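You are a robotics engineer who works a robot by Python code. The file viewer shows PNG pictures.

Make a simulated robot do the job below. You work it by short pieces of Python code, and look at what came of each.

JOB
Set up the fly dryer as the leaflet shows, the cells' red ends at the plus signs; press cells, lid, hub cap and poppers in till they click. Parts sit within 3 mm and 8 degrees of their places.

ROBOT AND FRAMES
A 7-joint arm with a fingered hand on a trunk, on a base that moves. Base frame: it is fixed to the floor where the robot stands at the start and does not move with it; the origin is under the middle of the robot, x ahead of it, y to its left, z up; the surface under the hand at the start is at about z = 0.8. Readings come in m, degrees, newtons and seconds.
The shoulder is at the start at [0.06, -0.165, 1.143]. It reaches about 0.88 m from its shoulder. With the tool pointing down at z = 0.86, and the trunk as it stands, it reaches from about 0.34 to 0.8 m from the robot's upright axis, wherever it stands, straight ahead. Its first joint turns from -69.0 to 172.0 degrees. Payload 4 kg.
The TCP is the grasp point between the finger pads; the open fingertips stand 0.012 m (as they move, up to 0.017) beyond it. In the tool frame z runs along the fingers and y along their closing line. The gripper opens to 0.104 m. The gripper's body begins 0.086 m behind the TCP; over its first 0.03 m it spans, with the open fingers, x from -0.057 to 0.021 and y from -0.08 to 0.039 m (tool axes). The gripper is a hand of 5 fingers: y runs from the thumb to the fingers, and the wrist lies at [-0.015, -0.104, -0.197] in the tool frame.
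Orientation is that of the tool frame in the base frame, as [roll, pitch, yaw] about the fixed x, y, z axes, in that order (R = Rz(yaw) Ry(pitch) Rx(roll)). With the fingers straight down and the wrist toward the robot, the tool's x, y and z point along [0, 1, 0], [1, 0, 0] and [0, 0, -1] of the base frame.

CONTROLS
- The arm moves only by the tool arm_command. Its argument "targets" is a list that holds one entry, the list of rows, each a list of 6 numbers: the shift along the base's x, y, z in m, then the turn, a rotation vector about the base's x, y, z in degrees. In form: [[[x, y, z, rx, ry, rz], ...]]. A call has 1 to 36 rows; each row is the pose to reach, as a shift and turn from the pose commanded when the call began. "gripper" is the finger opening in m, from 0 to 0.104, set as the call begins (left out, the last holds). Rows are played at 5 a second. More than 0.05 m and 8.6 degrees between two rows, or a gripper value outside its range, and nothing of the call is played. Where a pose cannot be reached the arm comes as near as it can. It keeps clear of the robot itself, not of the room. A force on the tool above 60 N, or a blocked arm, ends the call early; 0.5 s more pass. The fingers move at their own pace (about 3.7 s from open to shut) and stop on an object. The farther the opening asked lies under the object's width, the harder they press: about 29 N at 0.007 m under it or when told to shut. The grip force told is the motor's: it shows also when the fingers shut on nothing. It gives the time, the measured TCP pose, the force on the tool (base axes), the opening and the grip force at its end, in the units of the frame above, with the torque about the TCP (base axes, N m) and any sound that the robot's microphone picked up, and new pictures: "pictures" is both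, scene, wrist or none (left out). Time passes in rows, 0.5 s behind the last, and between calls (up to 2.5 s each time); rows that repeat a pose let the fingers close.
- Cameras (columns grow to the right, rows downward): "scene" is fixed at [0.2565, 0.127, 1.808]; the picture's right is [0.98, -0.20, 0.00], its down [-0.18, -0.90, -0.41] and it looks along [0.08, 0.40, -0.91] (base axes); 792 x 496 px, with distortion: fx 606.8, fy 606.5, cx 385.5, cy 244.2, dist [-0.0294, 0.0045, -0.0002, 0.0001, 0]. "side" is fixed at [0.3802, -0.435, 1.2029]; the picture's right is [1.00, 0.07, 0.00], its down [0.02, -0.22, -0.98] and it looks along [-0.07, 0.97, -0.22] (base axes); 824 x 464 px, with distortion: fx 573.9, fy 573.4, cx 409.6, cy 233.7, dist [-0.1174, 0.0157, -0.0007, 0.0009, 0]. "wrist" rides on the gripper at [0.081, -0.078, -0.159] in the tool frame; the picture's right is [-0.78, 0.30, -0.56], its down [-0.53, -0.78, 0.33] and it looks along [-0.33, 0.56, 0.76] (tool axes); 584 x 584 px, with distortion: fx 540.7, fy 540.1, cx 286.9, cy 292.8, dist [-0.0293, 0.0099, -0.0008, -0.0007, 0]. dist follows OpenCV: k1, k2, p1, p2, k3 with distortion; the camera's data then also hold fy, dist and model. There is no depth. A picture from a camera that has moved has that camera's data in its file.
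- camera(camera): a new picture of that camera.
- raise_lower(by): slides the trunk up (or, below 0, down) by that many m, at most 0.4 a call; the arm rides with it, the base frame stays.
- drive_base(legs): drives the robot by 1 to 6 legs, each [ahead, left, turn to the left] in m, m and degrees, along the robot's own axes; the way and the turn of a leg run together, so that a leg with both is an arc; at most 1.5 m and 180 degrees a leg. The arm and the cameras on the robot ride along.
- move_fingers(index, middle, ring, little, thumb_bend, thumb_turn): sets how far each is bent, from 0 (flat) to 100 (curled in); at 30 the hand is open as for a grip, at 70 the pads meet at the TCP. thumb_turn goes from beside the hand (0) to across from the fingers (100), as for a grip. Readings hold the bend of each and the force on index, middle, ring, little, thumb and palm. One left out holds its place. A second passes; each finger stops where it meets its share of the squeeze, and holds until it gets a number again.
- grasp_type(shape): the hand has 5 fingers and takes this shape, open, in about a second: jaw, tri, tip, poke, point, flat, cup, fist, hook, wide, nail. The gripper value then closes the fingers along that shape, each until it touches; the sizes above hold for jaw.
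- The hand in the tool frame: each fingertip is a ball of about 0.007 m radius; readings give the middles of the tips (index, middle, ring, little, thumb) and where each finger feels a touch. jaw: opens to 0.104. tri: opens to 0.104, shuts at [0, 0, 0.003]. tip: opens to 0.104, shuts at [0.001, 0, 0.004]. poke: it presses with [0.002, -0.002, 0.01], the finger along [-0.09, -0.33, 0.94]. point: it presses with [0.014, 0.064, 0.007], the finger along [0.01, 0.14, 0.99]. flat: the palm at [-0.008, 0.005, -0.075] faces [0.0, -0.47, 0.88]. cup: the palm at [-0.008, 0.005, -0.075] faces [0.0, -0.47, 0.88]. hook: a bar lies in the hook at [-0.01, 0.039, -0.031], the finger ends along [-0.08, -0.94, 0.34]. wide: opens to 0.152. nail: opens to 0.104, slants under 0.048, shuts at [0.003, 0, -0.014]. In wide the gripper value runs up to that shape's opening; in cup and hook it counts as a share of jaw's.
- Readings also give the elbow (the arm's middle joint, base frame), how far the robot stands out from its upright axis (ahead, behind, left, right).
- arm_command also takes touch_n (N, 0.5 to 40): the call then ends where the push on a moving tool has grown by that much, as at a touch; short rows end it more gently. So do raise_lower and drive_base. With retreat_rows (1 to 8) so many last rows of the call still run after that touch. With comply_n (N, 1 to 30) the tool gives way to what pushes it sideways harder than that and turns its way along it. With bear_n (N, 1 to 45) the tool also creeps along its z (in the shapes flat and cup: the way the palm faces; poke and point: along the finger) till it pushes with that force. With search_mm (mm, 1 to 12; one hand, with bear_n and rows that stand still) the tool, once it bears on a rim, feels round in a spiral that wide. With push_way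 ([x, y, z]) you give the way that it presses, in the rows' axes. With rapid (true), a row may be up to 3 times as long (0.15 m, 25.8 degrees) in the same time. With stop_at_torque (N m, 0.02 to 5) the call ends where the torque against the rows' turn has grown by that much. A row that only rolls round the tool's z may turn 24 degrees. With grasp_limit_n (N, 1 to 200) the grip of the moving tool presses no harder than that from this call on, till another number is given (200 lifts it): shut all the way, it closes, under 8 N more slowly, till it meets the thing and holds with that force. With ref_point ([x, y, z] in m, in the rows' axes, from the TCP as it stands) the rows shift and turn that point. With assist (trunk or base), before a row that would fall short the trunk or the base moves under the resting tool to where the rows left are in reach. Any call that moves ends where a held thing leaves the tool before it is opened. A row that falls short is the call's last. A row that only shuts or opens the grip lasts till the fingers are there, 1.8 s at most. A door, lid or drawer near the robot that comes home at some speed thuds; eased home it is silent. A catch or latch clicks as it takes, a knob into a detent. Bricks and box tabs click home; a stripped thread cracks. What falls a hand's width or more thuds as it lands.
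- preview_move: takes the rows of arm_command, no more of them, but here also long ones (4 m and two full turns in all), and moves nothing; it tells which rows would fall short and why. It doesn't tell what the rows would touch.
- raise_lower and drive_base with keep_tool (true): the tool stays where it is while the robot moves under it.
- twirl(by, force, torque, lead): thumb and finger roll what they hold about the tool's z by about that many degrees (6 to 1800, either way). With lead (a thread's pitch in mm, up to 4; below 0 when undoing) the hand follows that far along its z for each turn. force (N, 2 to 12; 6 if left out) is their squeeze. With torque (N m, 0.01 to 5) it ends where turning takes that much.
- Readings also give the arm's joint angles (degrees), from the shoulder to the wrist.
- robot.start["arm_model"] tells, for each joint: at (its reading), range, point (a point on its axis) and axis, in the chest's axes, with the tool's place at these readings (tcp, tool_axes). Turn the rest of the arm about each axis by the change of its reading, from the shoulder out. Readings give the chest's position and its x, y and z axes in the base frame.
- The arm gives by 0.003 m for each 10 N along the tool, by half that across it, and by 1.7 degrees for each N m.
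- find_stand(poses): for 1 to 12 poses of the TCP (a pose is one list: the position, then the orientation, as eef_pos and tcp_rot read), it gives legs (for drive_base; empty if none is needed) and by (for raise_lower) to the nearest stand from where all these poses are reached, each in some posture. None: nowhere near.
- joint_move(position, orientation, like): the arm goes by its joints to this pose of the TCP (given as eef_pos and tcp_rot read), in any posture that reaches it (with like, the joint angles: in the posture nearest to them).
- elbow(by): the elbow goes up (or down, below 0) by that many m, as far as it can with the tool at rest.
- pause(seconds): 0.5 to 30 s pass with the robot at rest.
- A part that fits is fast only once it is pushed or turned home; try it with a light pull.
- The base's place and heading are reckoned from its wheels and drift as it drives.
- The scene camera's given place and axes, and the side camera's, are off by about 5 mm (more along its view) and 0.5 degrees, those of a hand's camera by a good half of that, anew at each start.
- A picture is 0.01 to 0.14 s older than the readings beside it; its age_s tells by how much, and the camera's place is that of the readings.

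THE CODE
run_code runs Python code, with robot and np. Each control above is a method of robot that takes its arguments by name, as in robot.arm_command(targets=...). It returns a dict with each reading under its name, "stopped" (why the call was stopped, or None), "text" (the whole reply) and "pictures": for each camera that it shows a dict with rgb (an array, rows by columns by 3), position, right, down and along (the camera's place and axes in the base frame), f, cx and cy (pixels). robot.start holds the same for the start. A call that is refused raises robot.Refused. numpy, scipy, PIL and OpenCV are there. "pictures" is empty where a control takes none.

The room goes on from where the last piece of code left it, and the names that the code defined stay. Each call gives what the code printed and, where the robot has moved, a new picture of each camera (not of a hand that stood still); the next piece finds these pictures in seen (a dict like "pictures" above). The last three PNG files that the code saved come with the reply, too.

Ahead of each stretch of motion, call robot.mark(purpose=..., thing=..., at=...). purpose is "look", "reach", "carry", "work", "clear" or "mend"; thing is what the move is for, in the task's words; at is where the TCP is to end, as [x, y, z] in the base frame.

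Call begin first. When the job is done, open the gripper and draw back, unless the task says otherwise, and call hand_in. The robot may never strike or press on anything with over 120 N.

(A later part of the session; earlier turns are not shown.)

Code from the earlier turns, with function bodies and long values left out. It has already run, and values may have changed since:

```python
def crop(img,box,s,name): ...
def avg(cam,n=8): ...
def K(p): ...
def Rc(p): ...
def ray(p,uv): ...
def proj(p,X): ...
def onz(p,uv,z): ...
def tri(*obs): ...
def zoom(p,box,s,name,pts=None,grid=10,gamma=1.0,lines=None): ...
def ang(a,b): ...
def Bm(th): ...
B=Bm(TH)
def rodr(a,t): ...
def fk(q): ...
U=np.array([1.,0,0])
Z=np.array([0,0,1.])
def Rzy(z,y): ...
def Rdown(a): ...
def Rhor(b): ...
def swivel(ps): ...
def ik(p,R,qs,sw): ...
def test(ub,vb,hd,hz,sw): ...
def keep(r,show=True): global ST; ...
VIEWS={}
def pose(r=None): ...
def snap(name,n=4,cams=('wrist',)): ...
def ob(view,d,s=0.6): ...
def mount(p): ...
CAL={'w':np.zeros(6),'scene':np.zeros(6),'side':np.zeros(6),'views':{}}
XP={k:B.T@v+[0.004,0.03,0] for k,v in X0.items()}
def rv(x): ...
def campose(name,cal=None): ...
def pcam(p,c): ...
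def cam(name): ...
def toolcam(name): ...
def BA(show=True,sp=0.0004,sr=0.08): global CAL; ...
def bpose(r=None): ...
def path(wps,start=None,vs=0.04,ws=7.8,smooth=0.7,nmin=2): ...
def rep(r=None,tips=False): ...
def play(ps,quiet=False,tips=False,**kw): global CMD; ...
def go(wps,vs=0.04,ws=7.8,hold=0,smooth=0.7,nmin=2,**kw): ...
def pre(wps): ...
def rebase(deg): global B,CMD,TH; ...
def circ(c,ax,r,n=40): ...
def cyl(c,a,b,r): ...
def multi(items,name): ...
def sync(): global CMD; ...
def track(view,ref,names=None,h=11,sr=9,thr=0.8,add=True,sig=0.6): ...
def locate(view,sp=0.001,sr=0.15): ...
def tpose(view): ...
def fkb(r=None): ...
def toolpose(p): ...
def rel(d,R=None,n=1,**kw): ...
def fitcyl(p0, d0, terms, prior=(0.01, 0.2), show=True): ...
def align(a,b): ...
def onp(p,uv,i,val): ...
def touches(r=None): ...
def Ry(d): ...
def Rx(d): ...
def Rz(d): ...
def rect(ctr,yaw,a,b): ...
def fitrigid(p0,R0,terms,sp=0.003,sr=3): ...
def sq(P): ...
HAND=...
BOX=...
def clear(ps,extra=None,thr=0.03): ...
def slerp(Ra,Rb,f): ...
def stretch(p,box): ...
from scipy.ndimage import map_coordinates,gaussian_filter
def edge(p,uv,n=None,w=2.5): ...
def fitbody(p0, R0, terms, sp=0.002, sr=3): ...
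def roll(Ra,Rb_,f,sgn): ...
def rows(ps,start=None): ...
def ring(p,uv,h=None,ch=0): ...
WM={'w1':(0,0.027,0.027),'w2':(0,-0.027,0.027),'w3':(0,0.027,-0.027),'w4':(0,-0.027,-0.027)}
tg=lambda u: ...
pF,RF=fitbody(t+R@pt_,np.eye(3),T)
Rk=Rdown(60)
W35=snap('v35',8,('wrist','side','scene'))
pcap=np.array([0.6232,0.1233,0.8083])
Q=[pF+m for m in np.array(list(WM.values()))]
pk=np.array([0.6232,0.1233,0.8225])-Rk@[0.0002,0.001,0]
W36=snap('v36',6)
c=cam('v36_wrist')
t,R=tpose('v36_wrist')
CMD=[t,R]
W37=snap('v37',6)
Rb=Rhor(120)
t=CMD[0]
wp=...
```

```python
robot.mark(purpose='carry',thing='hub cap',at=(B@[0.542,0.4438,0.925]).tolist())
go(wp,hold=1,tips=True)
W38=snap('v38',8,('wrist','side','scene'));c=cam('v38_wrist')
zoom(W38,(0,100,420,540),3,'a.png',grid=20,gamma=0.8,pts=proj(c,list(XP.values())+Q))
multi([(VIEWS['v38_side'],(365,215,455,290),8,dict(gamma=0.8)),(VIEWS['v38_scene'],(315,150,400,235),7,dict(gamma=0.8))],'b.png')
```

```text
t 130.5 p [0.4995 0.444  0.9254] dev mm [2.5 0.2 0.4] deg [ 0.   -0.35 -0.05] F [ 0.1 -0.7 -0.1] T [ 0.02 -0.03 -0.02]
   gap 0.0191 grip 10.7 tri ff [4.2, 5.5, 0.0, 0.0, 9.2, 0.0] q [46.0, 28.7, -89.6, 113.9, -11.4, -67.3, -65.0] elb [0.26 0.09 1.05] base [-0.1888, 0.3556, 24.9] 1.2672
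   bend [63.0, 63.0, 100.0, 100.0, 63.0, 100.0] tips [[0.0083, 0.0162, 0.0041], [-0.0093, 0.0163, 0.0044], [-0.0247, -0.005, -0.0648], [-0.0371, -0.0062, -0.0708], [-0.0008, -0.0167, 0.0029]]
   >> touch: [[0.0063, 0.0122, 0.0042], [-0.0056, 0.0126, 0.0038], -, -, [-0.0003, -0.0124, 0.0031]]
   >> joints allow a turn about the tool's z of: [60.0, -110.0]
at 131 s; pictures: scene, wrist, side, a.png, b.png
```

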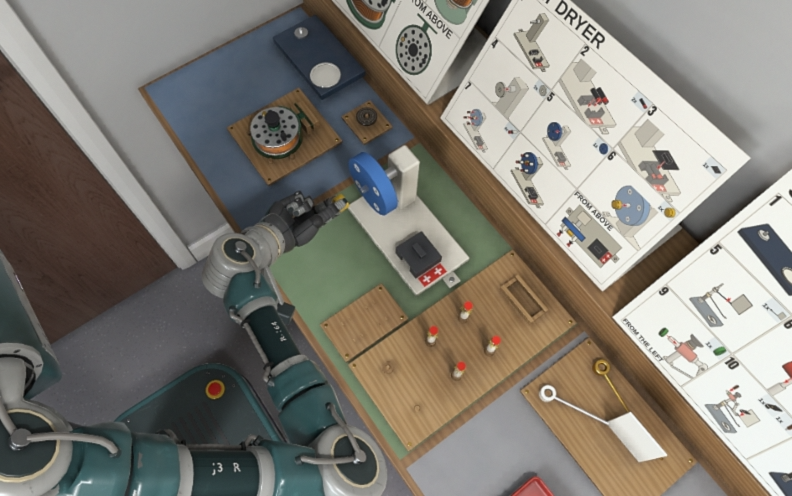

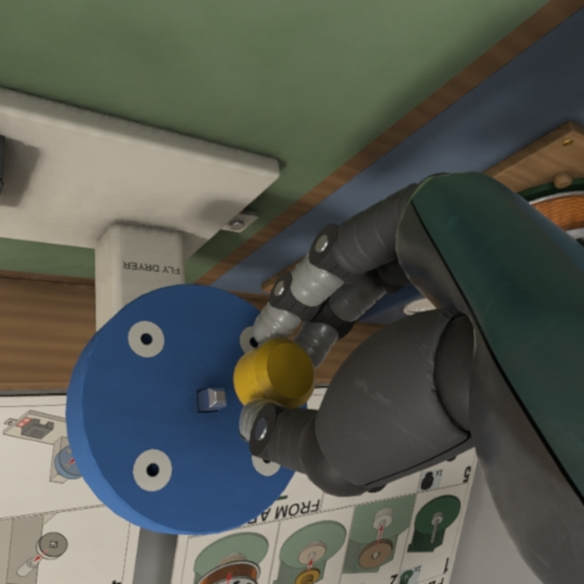

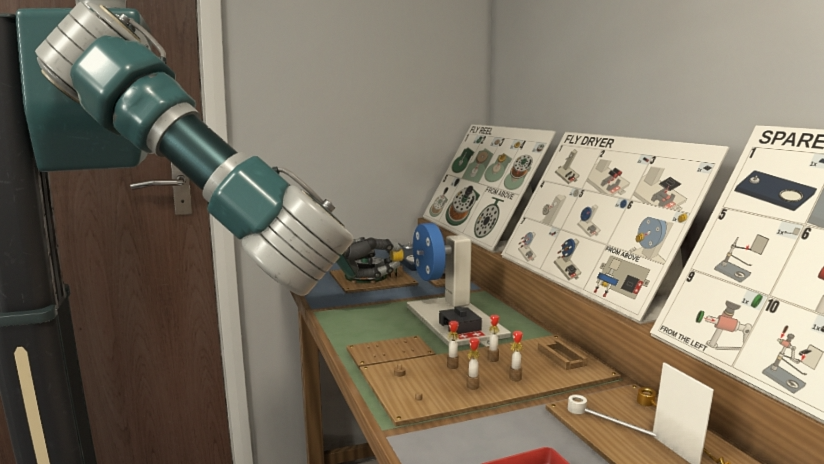

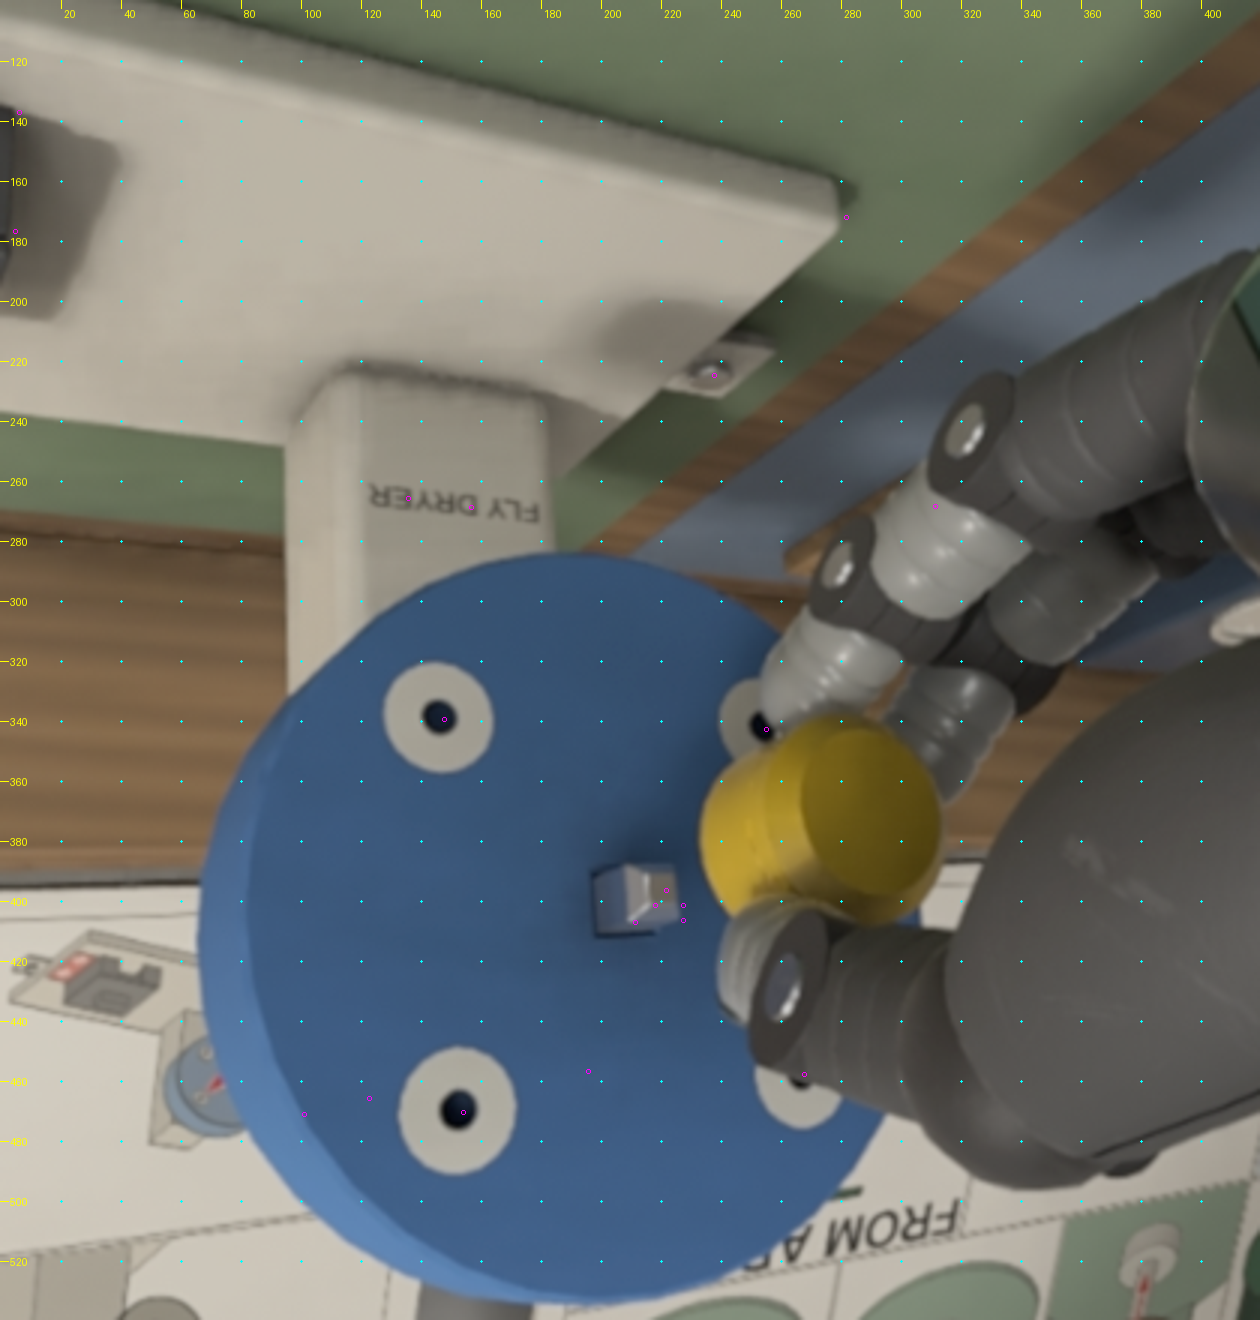

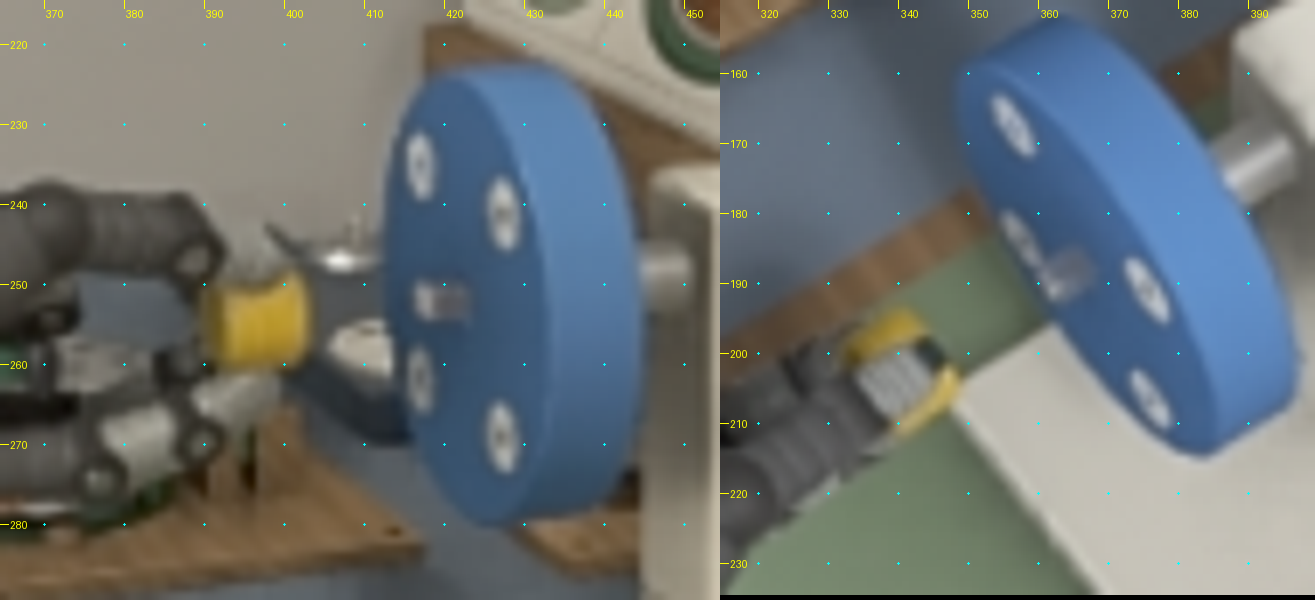

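```python
track('v38_wrist','v28_wrist',names=['tD','tE'],h=8)
ob('v38_wrist',{'topR':(209.3,405.8),'endTR':(216,400.7),'shaft':(220.2,395.3),'tabL':(236.6,224)},0.9)
for cc,vn,ks,h,sg in((c,'v38_wrist',('w2','w4'),30,0.4),(cam('v38_side'),'v38_side',('w1','w2','w3','w4'),6,0.3),(cam('v38_scene'),'v38_scene',('w1','w2','w4'),6,0.3)):
    for k in ks:
        p0=proj(cc,pF+WM[k])[0];q=ring(cc,p0,h=h);print(vn,k,q,q-p0);ob(vn,{'G'+k[1]:q},sg);XP['G'+k[1]]=pF+WM[k]
BA(show=False)
for k in('shaft','G1','G2','G4'): print(k,XP[k])
c=cam('v38_wrist');cd=cam('v38_side');cs=cam('v38_scene');t,R=tpose('v38_wrist');print(t,CAL['views']['v38_wrist']*[1e3,1e3,1e3,57,57,57])
def chan(p,w):
    q=dict(p);q['_f']=gaussian_filter(p['rgb'].astype(float)@w,0.6);return q
zoom(W38,(190,325,325,420),9,'a.png',grid=5,gamma=0.7,pts=proj(c,[XP['shaft']]))
```

```text
tD [-1.4 -0.3] 0.94; tE [-1.5 -0.3] 0.95; 
v38_wrist w2 [152.0181 469.9052] [-1.8608 -0.2657]
v38_wrist w4 [145.635  338.7001] [-1.8676 -0.5889]
v38_side w1 [417.0405 235.1294] [-0.4218  0.3627]
v38_side w2 [427.596  241.1378] [-0.2258  0.2422]
v38_side w3 [417.0855 262.1697] [-0.2652  0.6418]
v38_side w4 [427.3466 269.1996] [-0.2375  0.3939]
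v38_scene w1 [356.5203 167.4742] [-0.0096  0.3397]
v38_scene w2 [375.6404 190.9179] [0.0735 0.2349]
v38_scene w4 [376.0788 206.6083] [0.1012 0.3466]
shaft [0.5446 0.4437 0.9249]
G1 [0.5559 0.4707 0.9514]
G2 [0.5561 0.4165 0.9517]
G4 [0.5561 0.4165 0.8977]
[0.4994 0.4449 0.9257] [-0.1637  0.3382  0.1675  0.0093  0.0027  0.0125]
at 131 s; pictures: a.png
```

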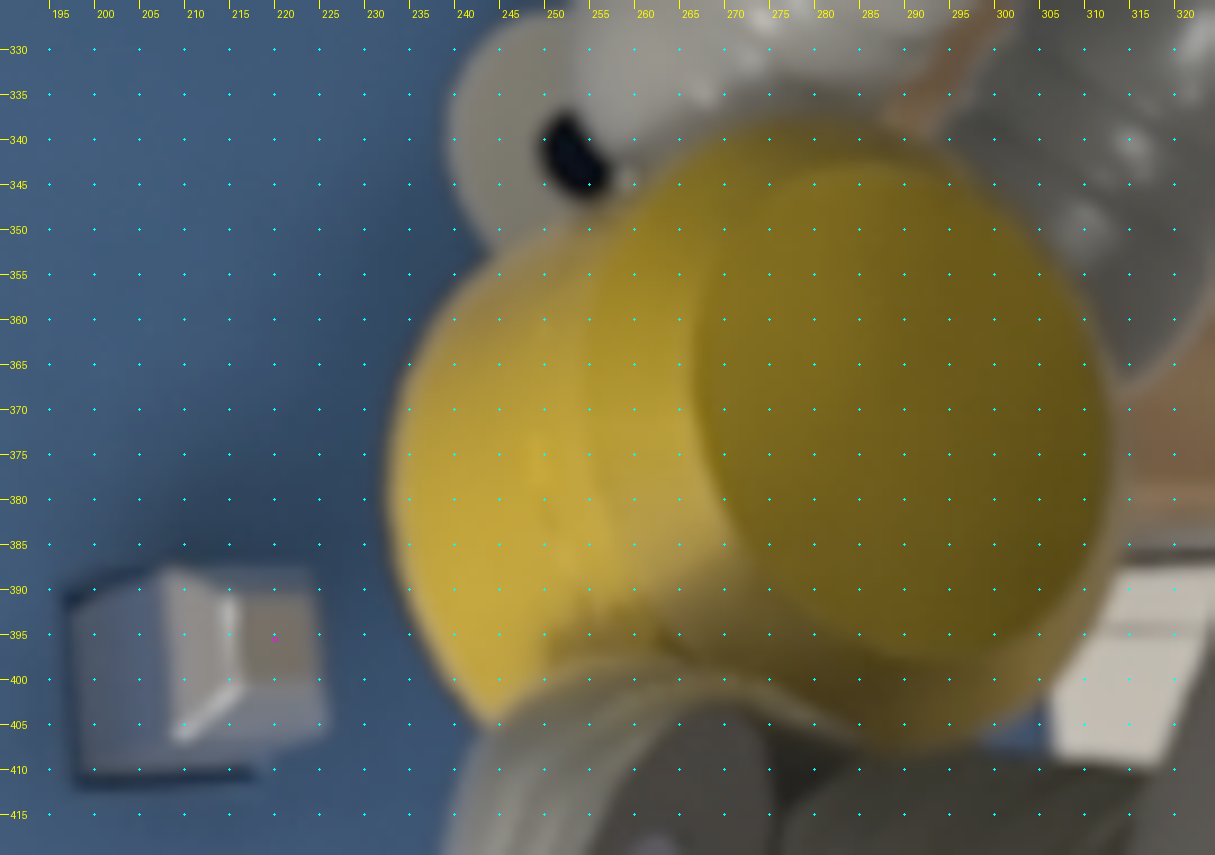

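```python
T=[('rim',c,uv,0,0.013,0.7) for uv in [(232.5,378),(235,362),(242,354.5),(235,393),(242,403.5)]]
T+=[('rim',c,uv,-0.018,0.0103,0.8) for uv in [(266.3,365),(270,384),(271,350),(285,342.5),(293,398),(305,393),(312.3,378)]]
T+=[('rim',c,uv,-0.015,0.013,0.8) for uv in [(279,337.3),(268,340),(291,408.7),(303,404.5),(311,393.5)]]
Yd=chan(VIEWS['v38_side'],[0.6,0.6,-0.2]);Ys=chan(VIEWS['v38_scene'],[0.6,0.6,-0.2])
T+=[('rim',cd,edge(Yd,(403,254),(1,0),1.5),0,0.013,0.3),('sil',cd,edge(Yd,(397,260.7),(0,1),1.5),0.013,0.4)]
pC,RC=fitbody(t+R@[0,0.0005,0.0142],R,T,sp=np.array([0.001,0.001,0.001]))
print('in tool',R.T@(pC-t),'axis',RC[:,2])
a_,b_=pC-0.015*RC[:,2],pC
multi([(W38,(215,325,325,420),5,dict(lines=cyl(c,a_,b_,0.013),grid=20)),(VIEWS['v38_side'],(380,235,415,275),11,dict(lines=cyl(cd,a_,b_,0.013))),(VIEWS['v38_scene'],(322,185,357,220),11,dict(lines=cyl(cs,a_,b_,0.013)))],'a.png')
```

```text
fit [0.5132 0.4451 0.9252] d [ 0.18  0.08 -0.43  1.97  1.22  0.  ] sd [0.28 0.38 0.54 1.24 0.91 2.98] 
res [-0.1  1.2 -0.3  0.6 -0.4 -0.7  0.7 -0.6 -0.1 -1.2 -1.3 -0.1  0.4  0.4  0.5  1.   0.7  0.  -3.9]
in tool [0.0002 0.0006 0.0138] axis [ 0.9991 -0.0337  0.0259]
at 131 s; pictures: a.png
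```

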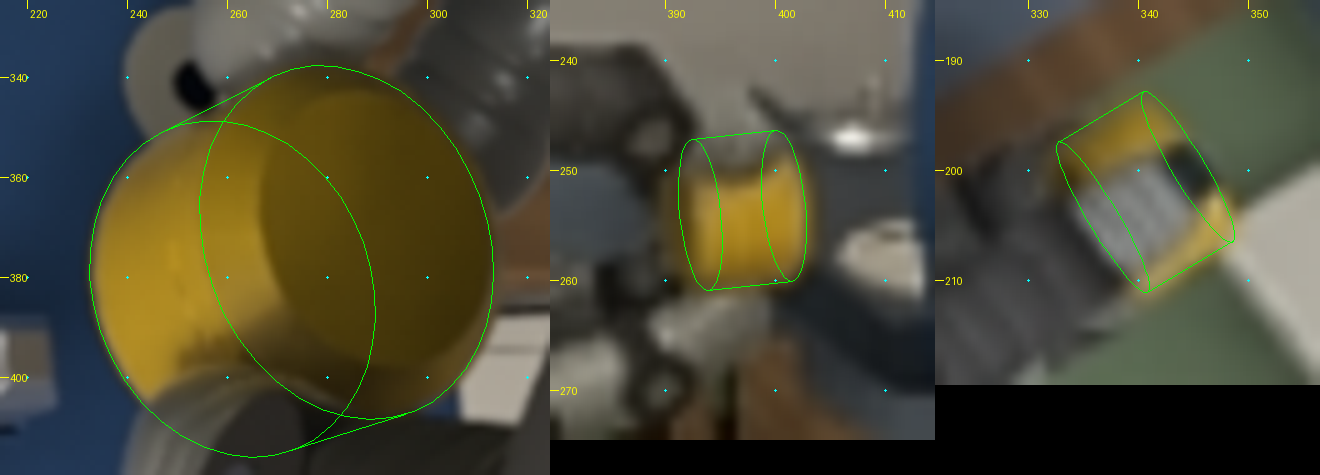

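```python
CMD=[t,R];pt_=R.T@(pC-t);ax=RC[:,2]*[1,0.6,0.6];ax/=np.linalg.norm(ax);Rn=align(ax,U)@R
tg=lambda u:np.array([u,0.4437,0.9251])-Rn@pt_
go([(tg(0.539),Rn,0.005),(tg(0.556),Rn)],vs=0.003,touch_n=3,tips=True)
W39=snap('v39',6,('wrist','side'));c=cam('v39_wrist')
for k in('G2','G4'): ob('v39_wrist',{k:ring(c,proj(c,XP[k])[0],h=36)},0.5)
track('v39_wrist','v38_wrist',names=['tD','tE'],h=8)
locate('v39_wrist');t,R=tpose('v39_wrist');print('mouth',t+R@pt_)
multi([(W39,(170,290,350,470),4,dict(grid=20)),(VIEWS['v39_side'],(390,225,445,280),11,{})],'a.png')
```

```text
t 133.8 p [0.5406 0.4421 0.9257] dev mm [-1.6 -1.2 -0.1] deg [ 0.04 -0.16 -0.12] F [-0.4 -0.4 -1.1] T [-0.03  0.   -0.02]
   gap 0.0192 grip 10.0 tri ff [4.5, 5.2, 0.0, 0.0, 9.5, 0.1] q [50.3, 28.4, -88.9, 108.2, -5.6, -61.0, -66.1] elb [0.28 0.09 1.07] base [-0.1888, 0.3556, 24.9] 1.2667
   bend [63.0, 63.0, 100.0, 100.0, 63.0, 100.0] tips [[0.0083, 0.0162, 0.0041], [-0.0093, 0.0163, 0.0044], [-0.0247, -0.005, -0.0648], [-0.0371, -0.0062, -0.0708], [-0.0008, -0.0167, 0.0029]]
   >> touch: [[0.0062, 0.0124, 0.0043], [-0.0058, 0.0125, 0.0036], -, -, [0.0, -0.0118, 0.0029]]
   >> joints allow a turn about the tool's z of: [100.0, -120.0]
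tD [-0.2  0.5] 0.97; tE [-0.4  0.4] 0.92; 
v39_wrist true-read [ 0.02  0.24 -0.32 -0.01 -0.01 -0.01] n 4 rms 0.10
mouth [0.5547 0.4437 0.9252]
at 134 s; pictures: scene, wrist, side, a.png
```

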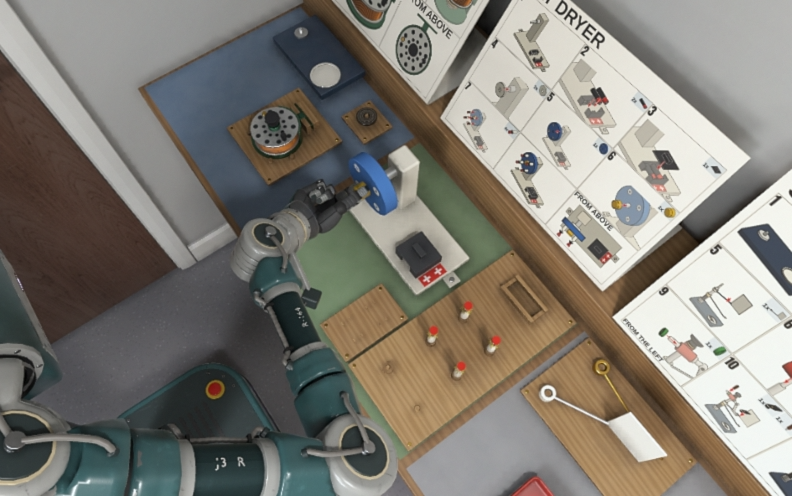

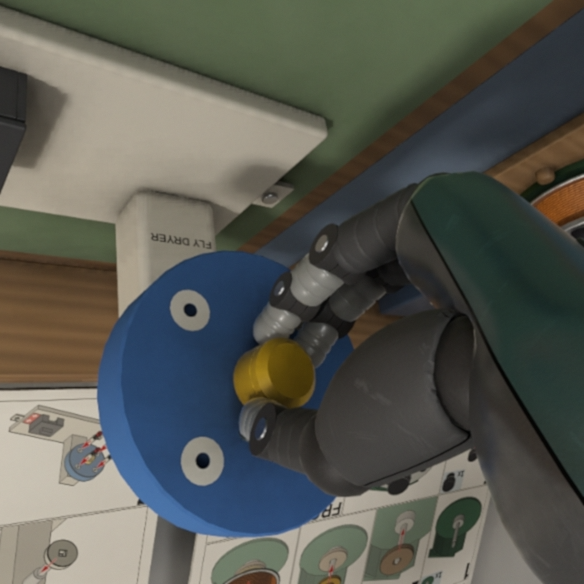

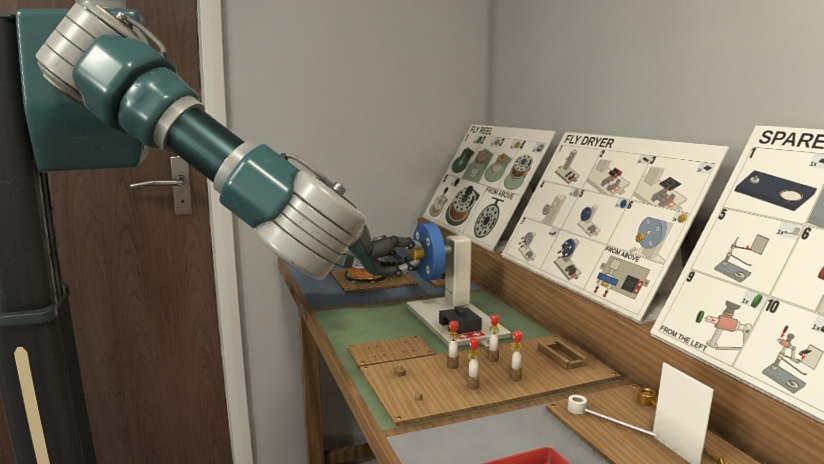

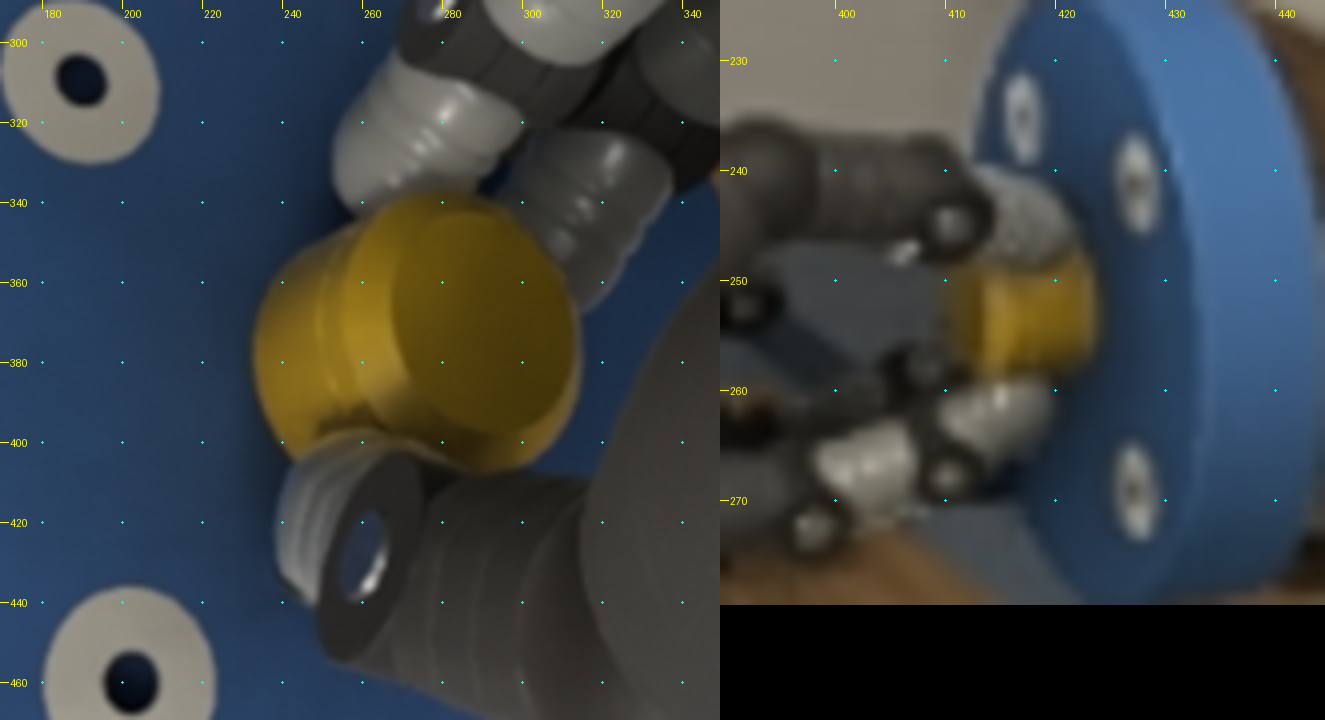

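```python
robot.mark(purpose='work',thing='hub cap',at=(B@tg(0.556)).tolist())
go([(CMD[0]+[0.007,0,0],)],vs=0.0015,touch_n=12,hold=1,tips=True)
W40=snap('v40',6,('wrist','side'));c=cam('v40_wrist')
track('v40_wrist','v39_wrist',names=['tD','tE'],h=8)
locate('v40_wrist');t,R=tpose('v40_wrist');print('mouth',t+R@pt_)
multi([(W40,(170,290,350,470),4,dict(grid=20)),(VIEWS['v40_side'],(390,225,445,280),11,{})],'a.png')
```

```text
t 135.6 p [0.5429 0.4429 0.9257] dev mm [-6.4 -0.4 -0.1] deg [0.13 0.28 0.14] F [-10.3  -1.    0.9] T [ 0.01 -0.03 -0.04]
   gap 0.0197 grip 9.9 tri ff [5.0, 5.1, 0.1, 0.0, 11.2, 0.0] q [50.6, 28.3, -88.8, 107.5, -4.7, -60.1, -66.3] elb [0.28 0.09 1.07] base [-0.1889, 0.3555, 24.9] 1.2661
   bend [63.0, 64.0, 100.0, 100.0, 62.0, 100.0] tips [[0.0083, 0.0162, 0.0041], [-0.0093, 0.0158, 0.0033], [-0.0247, -0.005, -0.0648], [-0.0371, -0.0062, -0.0708], [0.0006, -0.0184, 0.0035]]
   >> touch: [[0.0061, 0.0111, 0.0035], [-0.0056, 0.0118, 0.0036], -, -, [-0.0008, -0.0122, 0.0034]]
   >> joints allow a turn about the tool's z of: [110.0, -120.0]
tD [-0.1  0.4] 0.94; tE [-0.3  0.4] 0.98; 
v40_wrist true-read [-0.1   0.07 -0.17  0.    0.01  0.  ] n 2 rms 0.09
mouth [0.5562 0.444  0.9247]
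at 136 s; pictures: scene, wrist, side, a.png
```

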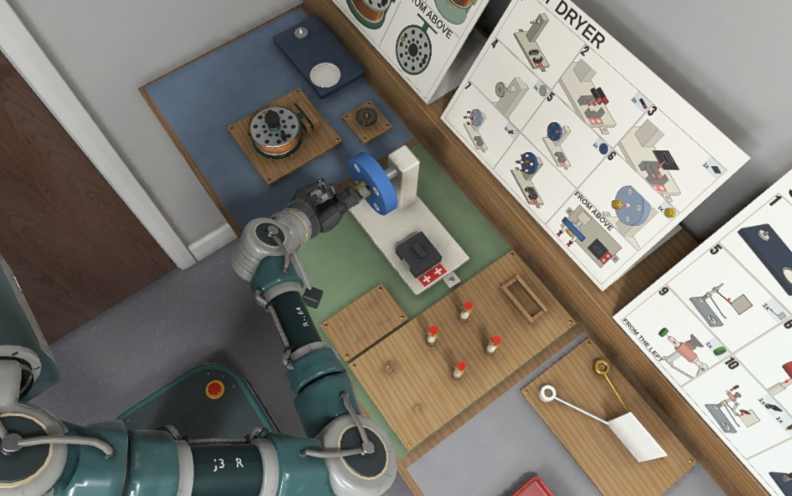

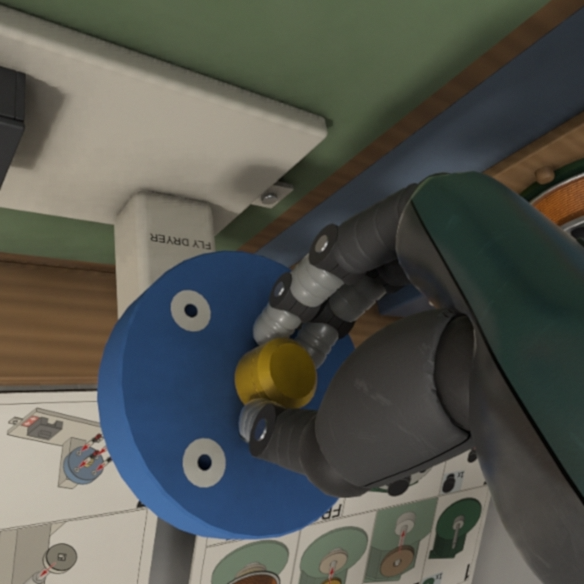

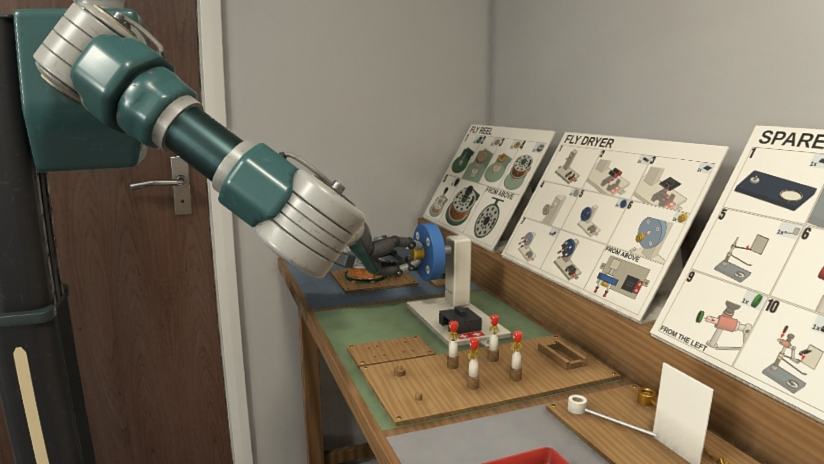

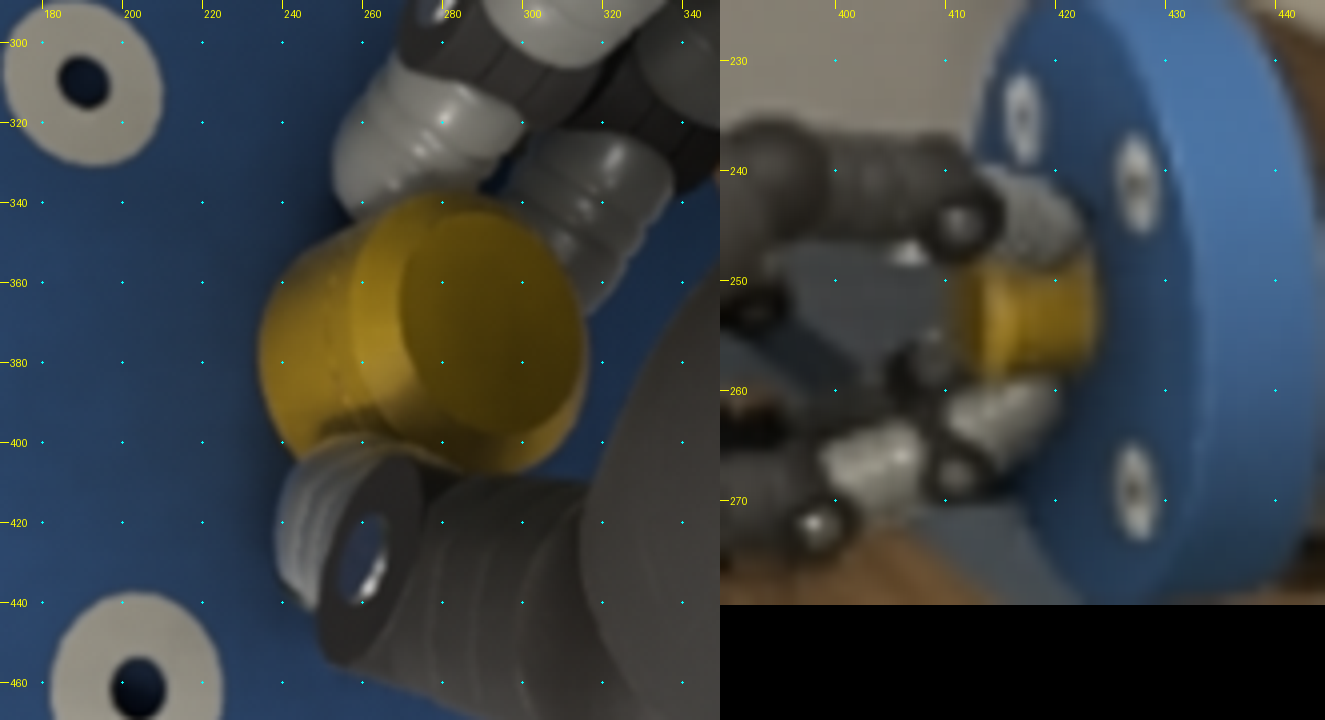

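```python
rel([0,0,0],n=2,gripper=0.008,grasp_limit_n=18,tips=True)
if 'heard' not in ST['text']:
    go([(CMD[0]+[0.005,0,0],)],vs=0.0015,touch_n=12,hold=1,tips=True)
W41=snap('v41',6,('wrist','side'));c=cam('v41_wrist')
track('v41_wrist','v39_wrist',names=['tD','tE'],h=8)
locate('v41_wrist');t,R=tpose('v41_wrist');print('mouth',t+R@pt_)
multi([(W41,(170,290,350,470),4,dict(grid=20)),(VIEWS['v41_side'],(390,225,445,280),11,{})],'a.png')
```

```text
t 136.2 p [0.5432 0.4425 0.926 ] dev mm [-6.1 -0.7  0.2] deg [0.13 0.28 0.04] F [-8.7 -2.8  1.7] T [ 0.05 -0.02  0.  ]
   gap 0.0184 grip 18.7 tri ff [6.7, 8.0, 0.0, 0.1, 17.9, 0.0] q [50.6, 28.3, -88.8, 107.5, -4.7, -60.1, -66.3] elb [0.28 0.09 1.07] base [-0.1889, 0.3556, 24.9] 1.2662
   bend [64.0, 64.0, 100.0, 100.0, 63.0, 100.0] tips [[0.0099, 0.0148, 0.0044], [-0.0093, 0.0158, 0.0033], [-0.025, -0.004, -0.0649], [-0.0371, -0.0062, -0.0708], [-0.0006, -0.0174, 0.0022]]
   >> mean force: [-7.14, -6.22, 1.14]
   >> touch: [[0.0078, 0.0113, 0.0035], [-0.0074, 0.0121, 0.0027], -, -, [-0.001, -0.0118, 0.0025]]
   >> joints allow a turn about the tool's z of: [110.0, -120.0]
t 137.6 p [0.5439 0.4423 0.9258] dev mm [-10.3  -1.   -0. ] deg [0.33 0.2  0.09] F [-15.1  -4.8   3.9] T [-0.03 -0.03 -0.04]
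   gap 0.0175 grip 17.5 tri ff [7.1, 8.2, 0.0, 0.1, 20.8, 0.1] q [50.7, 28.1, -88.8, 106.9, -4.6, -59.7, -66.3] elb [0.28 0.09 1.07] base [-0.1889, 0.3555, 24.9] 1.2672
   bend [64.0, 64.0, 100.0, 100.0, 62.0, 100.0] tips [[0.0099, 0.0148, 0.0044], [-0.0084, 0.0148, 0.0029], [-0.025, -0.004, -0.0649], [-0.0371, -0.0062, -0.0708], [-0.0006, -0.0174, 0.0022]]
   >> touch: [[0.0077, 0.0109, 0.004], [-0.007, 0.0112, 0.0025], -, -, [-0.0019, -0.0127, 0.0038]]
   >> joints allow a turn about the tool's z of: [110.0, -120.0]
   >> heard: snap
tD [0.3 1.1] 0.99; tE [0.2 1. ] 0.94; 
v41_wrist true-read [-0.12 -0.15 -0.44 -0.01  0.01 -0.  ] n 2 rms 0.12
mouth [0.5579 0.4435 0.9247]
at 138 s; pictures: scene, wrist, side, a.png
```

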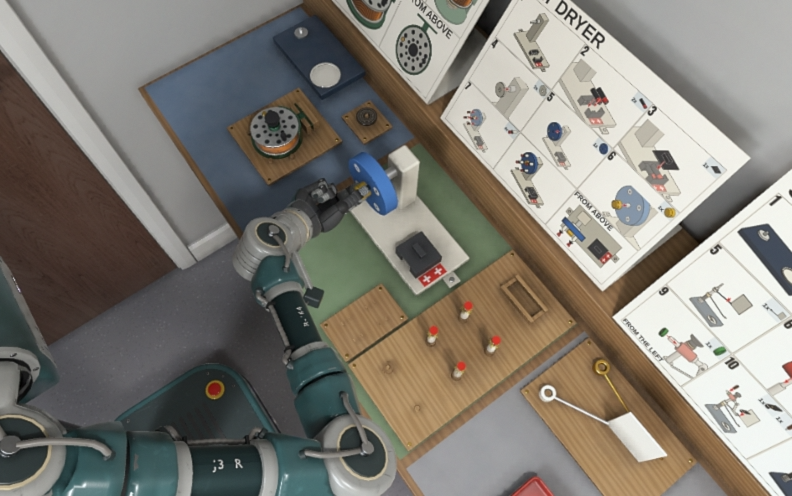

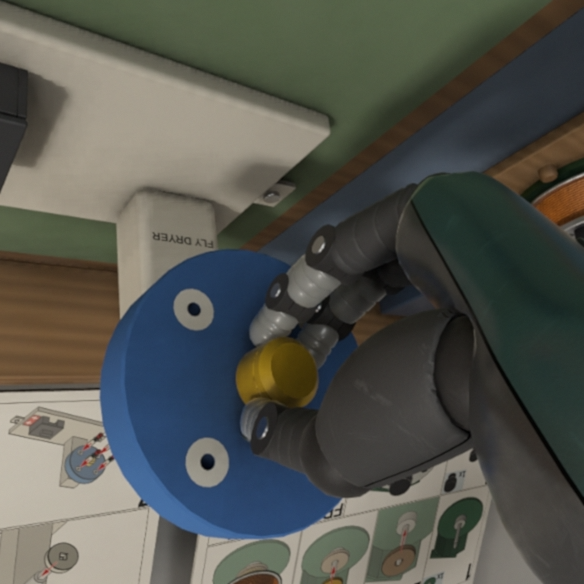

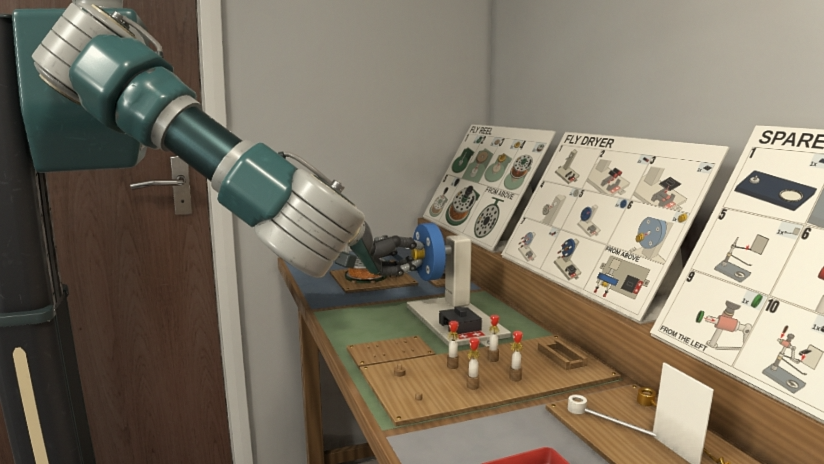

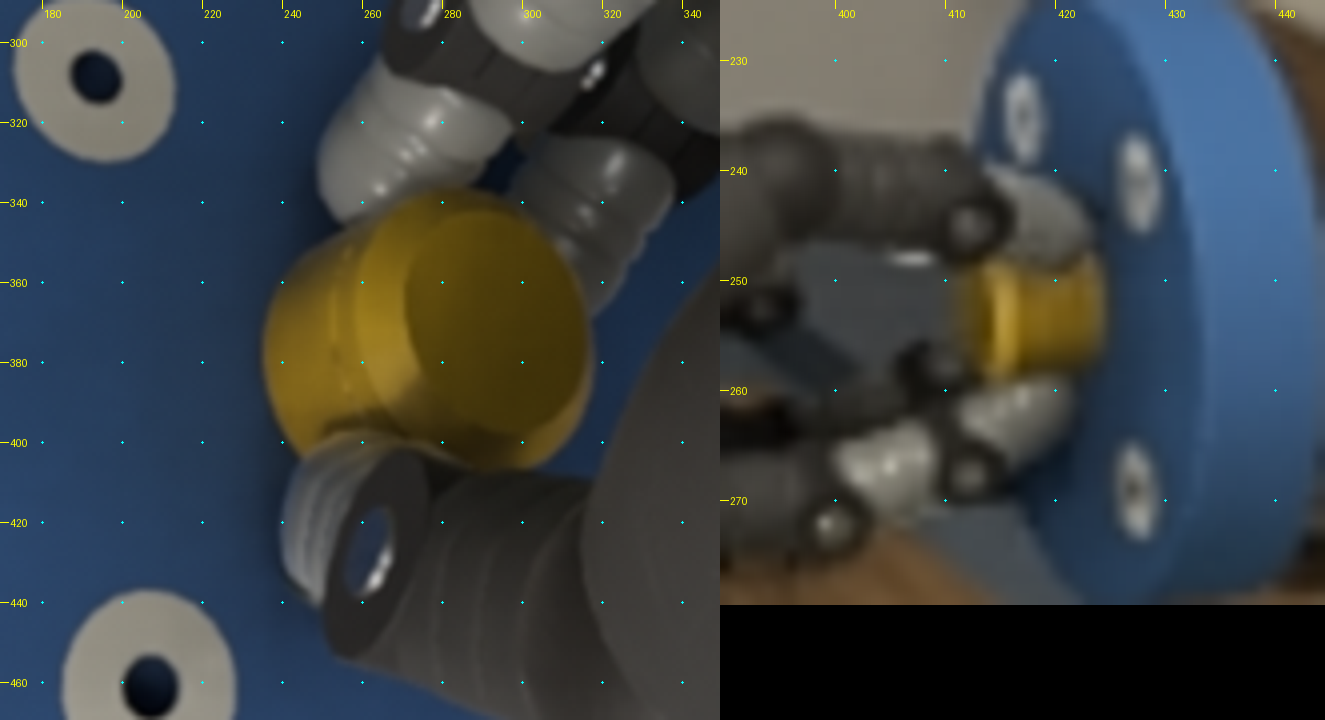

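```python
import inspect
print(CMD[0], bpose()[0])
print(ST['text'])
print(BOX)
```

```text
[0.5542 0.4433 0.9258] [0.5439 0.4423 0.9258]
t: 137.6
eef_pos: [0.3044, 0.6315, 0.9258]
tcp_rot: [-90.8, 30.4, -63.9]
contact_force: [-11.6, -10.8, 3.9]
torque: [-0.01, -0.04, -0.04]
finger_gap: 0.0175
grasp_force: 17.5
shape: tri
bend: [64.0, 64.0, 100.0, 100.0, 62.0, 100.0]
finger forces: [7.1, 8.2, 0.0, 0.1, 20.8, 0.1]
fingertips: [[0.0099, 0.0148, 0.0044], [-0.0084, 0.0148, 0.0029], [-0.025, -0.004, -0.0649], [-0.0371, -0.0062, -0.0708], [-0.0006, -0.0174, 0.0022]]
touch: [[0.0077, 0.0109, 0.004], [-0.007, 0.0112, 0.0025], -, -, [-0.0019, -0.0127, 0.0038]]
joint angles: [50.7, 28.1, -88.8, 106.9, -4.6, -59.7, -66.3]
elbow: [0.2147, 0.2021, 1.0746]
joints allow a turn about the tool's z of: [110.0, -120.0]
trunk travel left (down, up): [-0.763, 0.147]
robot x, y, heading: [-0.1889, 0.3555, 24.9]
stands out: [0.576, 0.24, 0.24, 0.37]
chest position: [-0.186, 0.353, 1.2672]
chest axes: [[0.9084, 0.4181, 0.0009], [-0.4181, 0.9084, 0.0026], [0.0003, -0.0027, 1.0]]
heard: snap
{'table': [0.33, 0.95, -0.7, 1.0, 0.5, 0.809], 'base': [0.538, 0.657, 0.272, 0.488, 0.8, 0.813], 'holder': [0.555, 0.612, 0.298, 0.359, 0.8, 0.846], 'post': [0.611, 0.648, 0.423, 0.464, 0.8, 0.947], 'shaft': [0.543, 0.611, 0.436, 0.451, 0.917, 0.933], 'wheel': [0.664, 0.703, 0.115, 0.203, 0.8, 0.825], 'rail': [0.735, 0.95, -0.7, 1, 0.8, 0.89], 'cap': [0.609, 0.636, 0.11, 0.137, 0.8, 0.828], 'reel': [0.42, 0.53, 0.68, 0.78, 0.8, 0.89], 'plate': [0.6, 0.72, -0.22, -0.08, 0.8, 0.92], 'p1': [np.float64(0.4994691742597157), np.float64(0.5174691742597157), np.float64(0.18435311190198006), np.float64(0.20235311190198008), 0.8, 0.882], 'p2': [np.float64(0.5687867648108188), np.float64(0.5867867648108188), np.float64(0.18379577701807195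), np.float64(0.20179577701807197), 0.8, 0.882], 'p3': [np.float64(0.4991956408816802), np.float64(0.5171956408816802), np.float64(0.11413292018545895), np.float64(0.13213292018545894), 0.8, 0.882], 'p4': [np.float64(0.5693958835982996), np.float64(0.5873958835982996), np.float64(0.1146314735031783), np.float64(0.1326314735031783), 0.8, 0.882], 'washer': [0.58, 0.588, 0.421, 0.466, 0.902, 0.948], 'wheel2': [0.556, 0.58, 0.389, 0.499, 0.87, 0.98]}
at 138 s; pictures: none, as the robot has not moved
```

```python
robot.mark(purpose='work',thing='hub cap',at=(B@(CMD[0]+np.array([-0.0135,0,0]))).tolist())
r=rel(np.array([-0.0135,0,0]),n=3,hold=2,tips=True)
print(CMD[0],bpose()[0])
```

```text
t 138.4 p [0.5415 0.4424 0.9255] dev mm [ 0.7 -0.8 -0.3] deg [ 0.04  0.02 -0.12] F [ 5.1 -0.9  1.3] T [ 0.01  0.02 -0.01]
   gap 0.017 grip 18.2 tri ff [7.1, 8.2, 0.0, 0.0, 16.2, 0.0] q [50.2, 28.5, -88.7, 108.3, -5.6, -60.9, -66.2] elb [0.28 0.09 1.07] base [-0.1884, 0.3559, 24.9] 1.2675
   bend [63.0, 63.0, 100.0, 100.0, 63.0, 100.0] tips [[0.0099, 0.0148, 0.0044], [-0.0084, 0.0166, 0.004], [-0.025, -0.004, -0.0649], [-0.0371, -0.0062, -0.0708], [-0.0006, -0.0174, 0.0022]]
   >> mean force: [3.07, -0.22, 1.75]
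   >> touch: [[0.0068, 0.0123, 0.0045], [-0.0072, 0.0117, 0.0039], -, -, [-0.0002, -0.0117, 0.0022]]
   >> joints allow a turn about the tool's z of: [100.0, -120.0]
[0.5407 0.4433 0.9258] [0.5415 0.4424 0.9255]
at 138 s; pictures: scene, wrist, side
```

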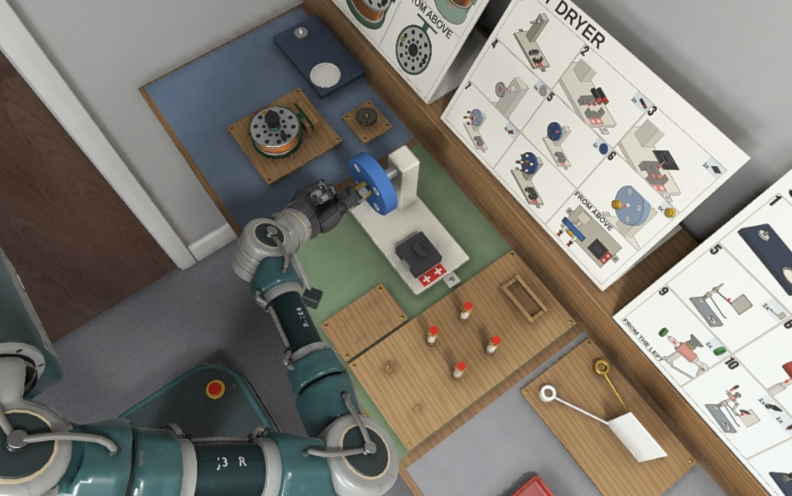

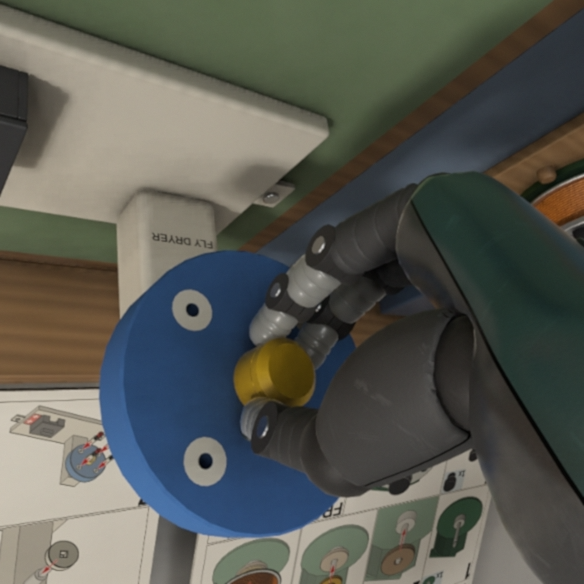

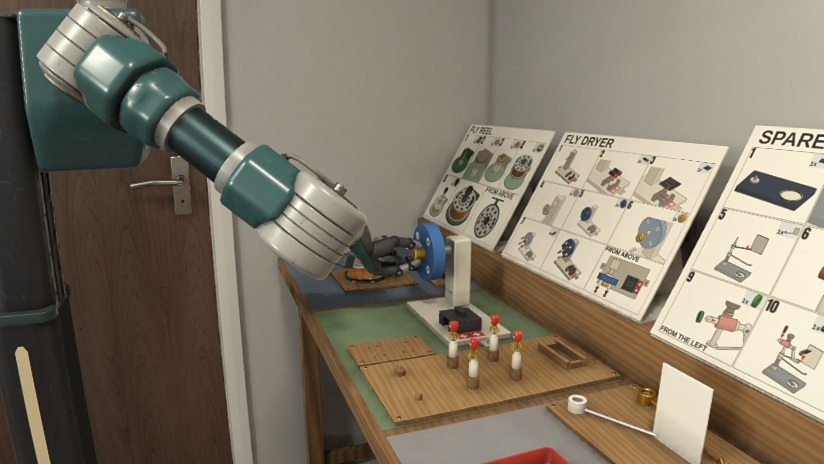

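```python
np.set_printoptions(precision=4,suppress=True)
print(Rhor(120));print(Rhor(90));print(Rdown(0))
for k in ['cap','wheel']: BOX.pop(k,None)
BOX['cap2']=[0.538,0.556,0.4307,0.4567,0.912,0.938]
print({k:XP[k] for k in ['p1','p2','p3','p4']})
for f in [0,.25,.5,.75,1]:
    R=roll(Rhor(120),Rdown(0),f,+1);print(f,R[:,0],R[:,1],R[:,2])
print(HAND)
```

```text
[[ 0.     0.     1.   ]
 [-0.866  0.5    0.   ]
 [-0.5   -0.866  0.   ]]
[[ 0.  0.  1.]
 [-1. -0.  0.]
 [ 0. -1.  0.]]
[[ 0.  1. -0.]
 [ 1.  0. -0.]
 [ 0.  0. -1.]]
{'p1': array([0.5085, 0.1935, 0.881 ]), 'p2': array([0.5777, 0.1929, 0.8818]), 'p3': array([0.5082, 0.1233, 0.8808]), 'p4': array([0.5784, 0.1238, 0.8811])}
0 [ 0.    -0.866 -0.5  ] [ 0.     0.5   -0.866] [1. 0. 0.]
0.25 [-0.4703 -0.4425 -0.7635] [ 0.1067  0.8303 -0.547 ] [ 0.876  -0.3387 -0.3433]
0.5 [-0.6945  0.1983 -0.6917] [ 0.4547  0.866  -0.2082] [ 0.5576 -0.4591 -0.6916]
0.75 [-0.5131  0.7703 -0.3785] [ 0.8337  0.5522 -0.0063] [ 0.2042 -0.3188 -0.9256]
1 [-0.0002  1.     -0.0001] [ 1.      0.0002 -0.    ] [ 0.     -0.0001 -1.    ]
[[ 0.008  0.026  0.004  0.008]
 [-0.009  0.026  0.004  0.008]
 [ 0.    -0.027  0.003  0.009]
 [ 0.012  0.04  -0.012  0.009]
 [-0.01   0.04  -0.012  0.009]
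 [ 0.014  0.05  -0.035  0.01 ]
 [-0.01   0.05  -0.035  0.01 ]
 [ 0.012  0.03  -0.075  0.012]
 [-0.03   0.035 -0.03   0.01 ]
 [-0.048  0.032 -0.04   0.01 ]
 [-0.026  0.    -0.035  0.009]
 [-0.038  0.    -0.042  0.009]
 [ 0.    -0.04  -0.018  0.012]
 [ 0.    -0.048 -0.05   0.012]
 [ 0.    -0.042 -0.09   0.016]
 [ 0.008 -0.01  -0.1    0.015]
 [-0.043 -0.01  -0.1    0.015]
 [-0.045  0.025 -0.08   0.013]
 [-0.015 -0.06  -0.135  0.035]
 [-0.015 -0.104 -0.197  0.06 ]
 [ 0.085 -0.088 -0.168  0.025]]
at 138 s; pictures: none, as the robot has not moved
```

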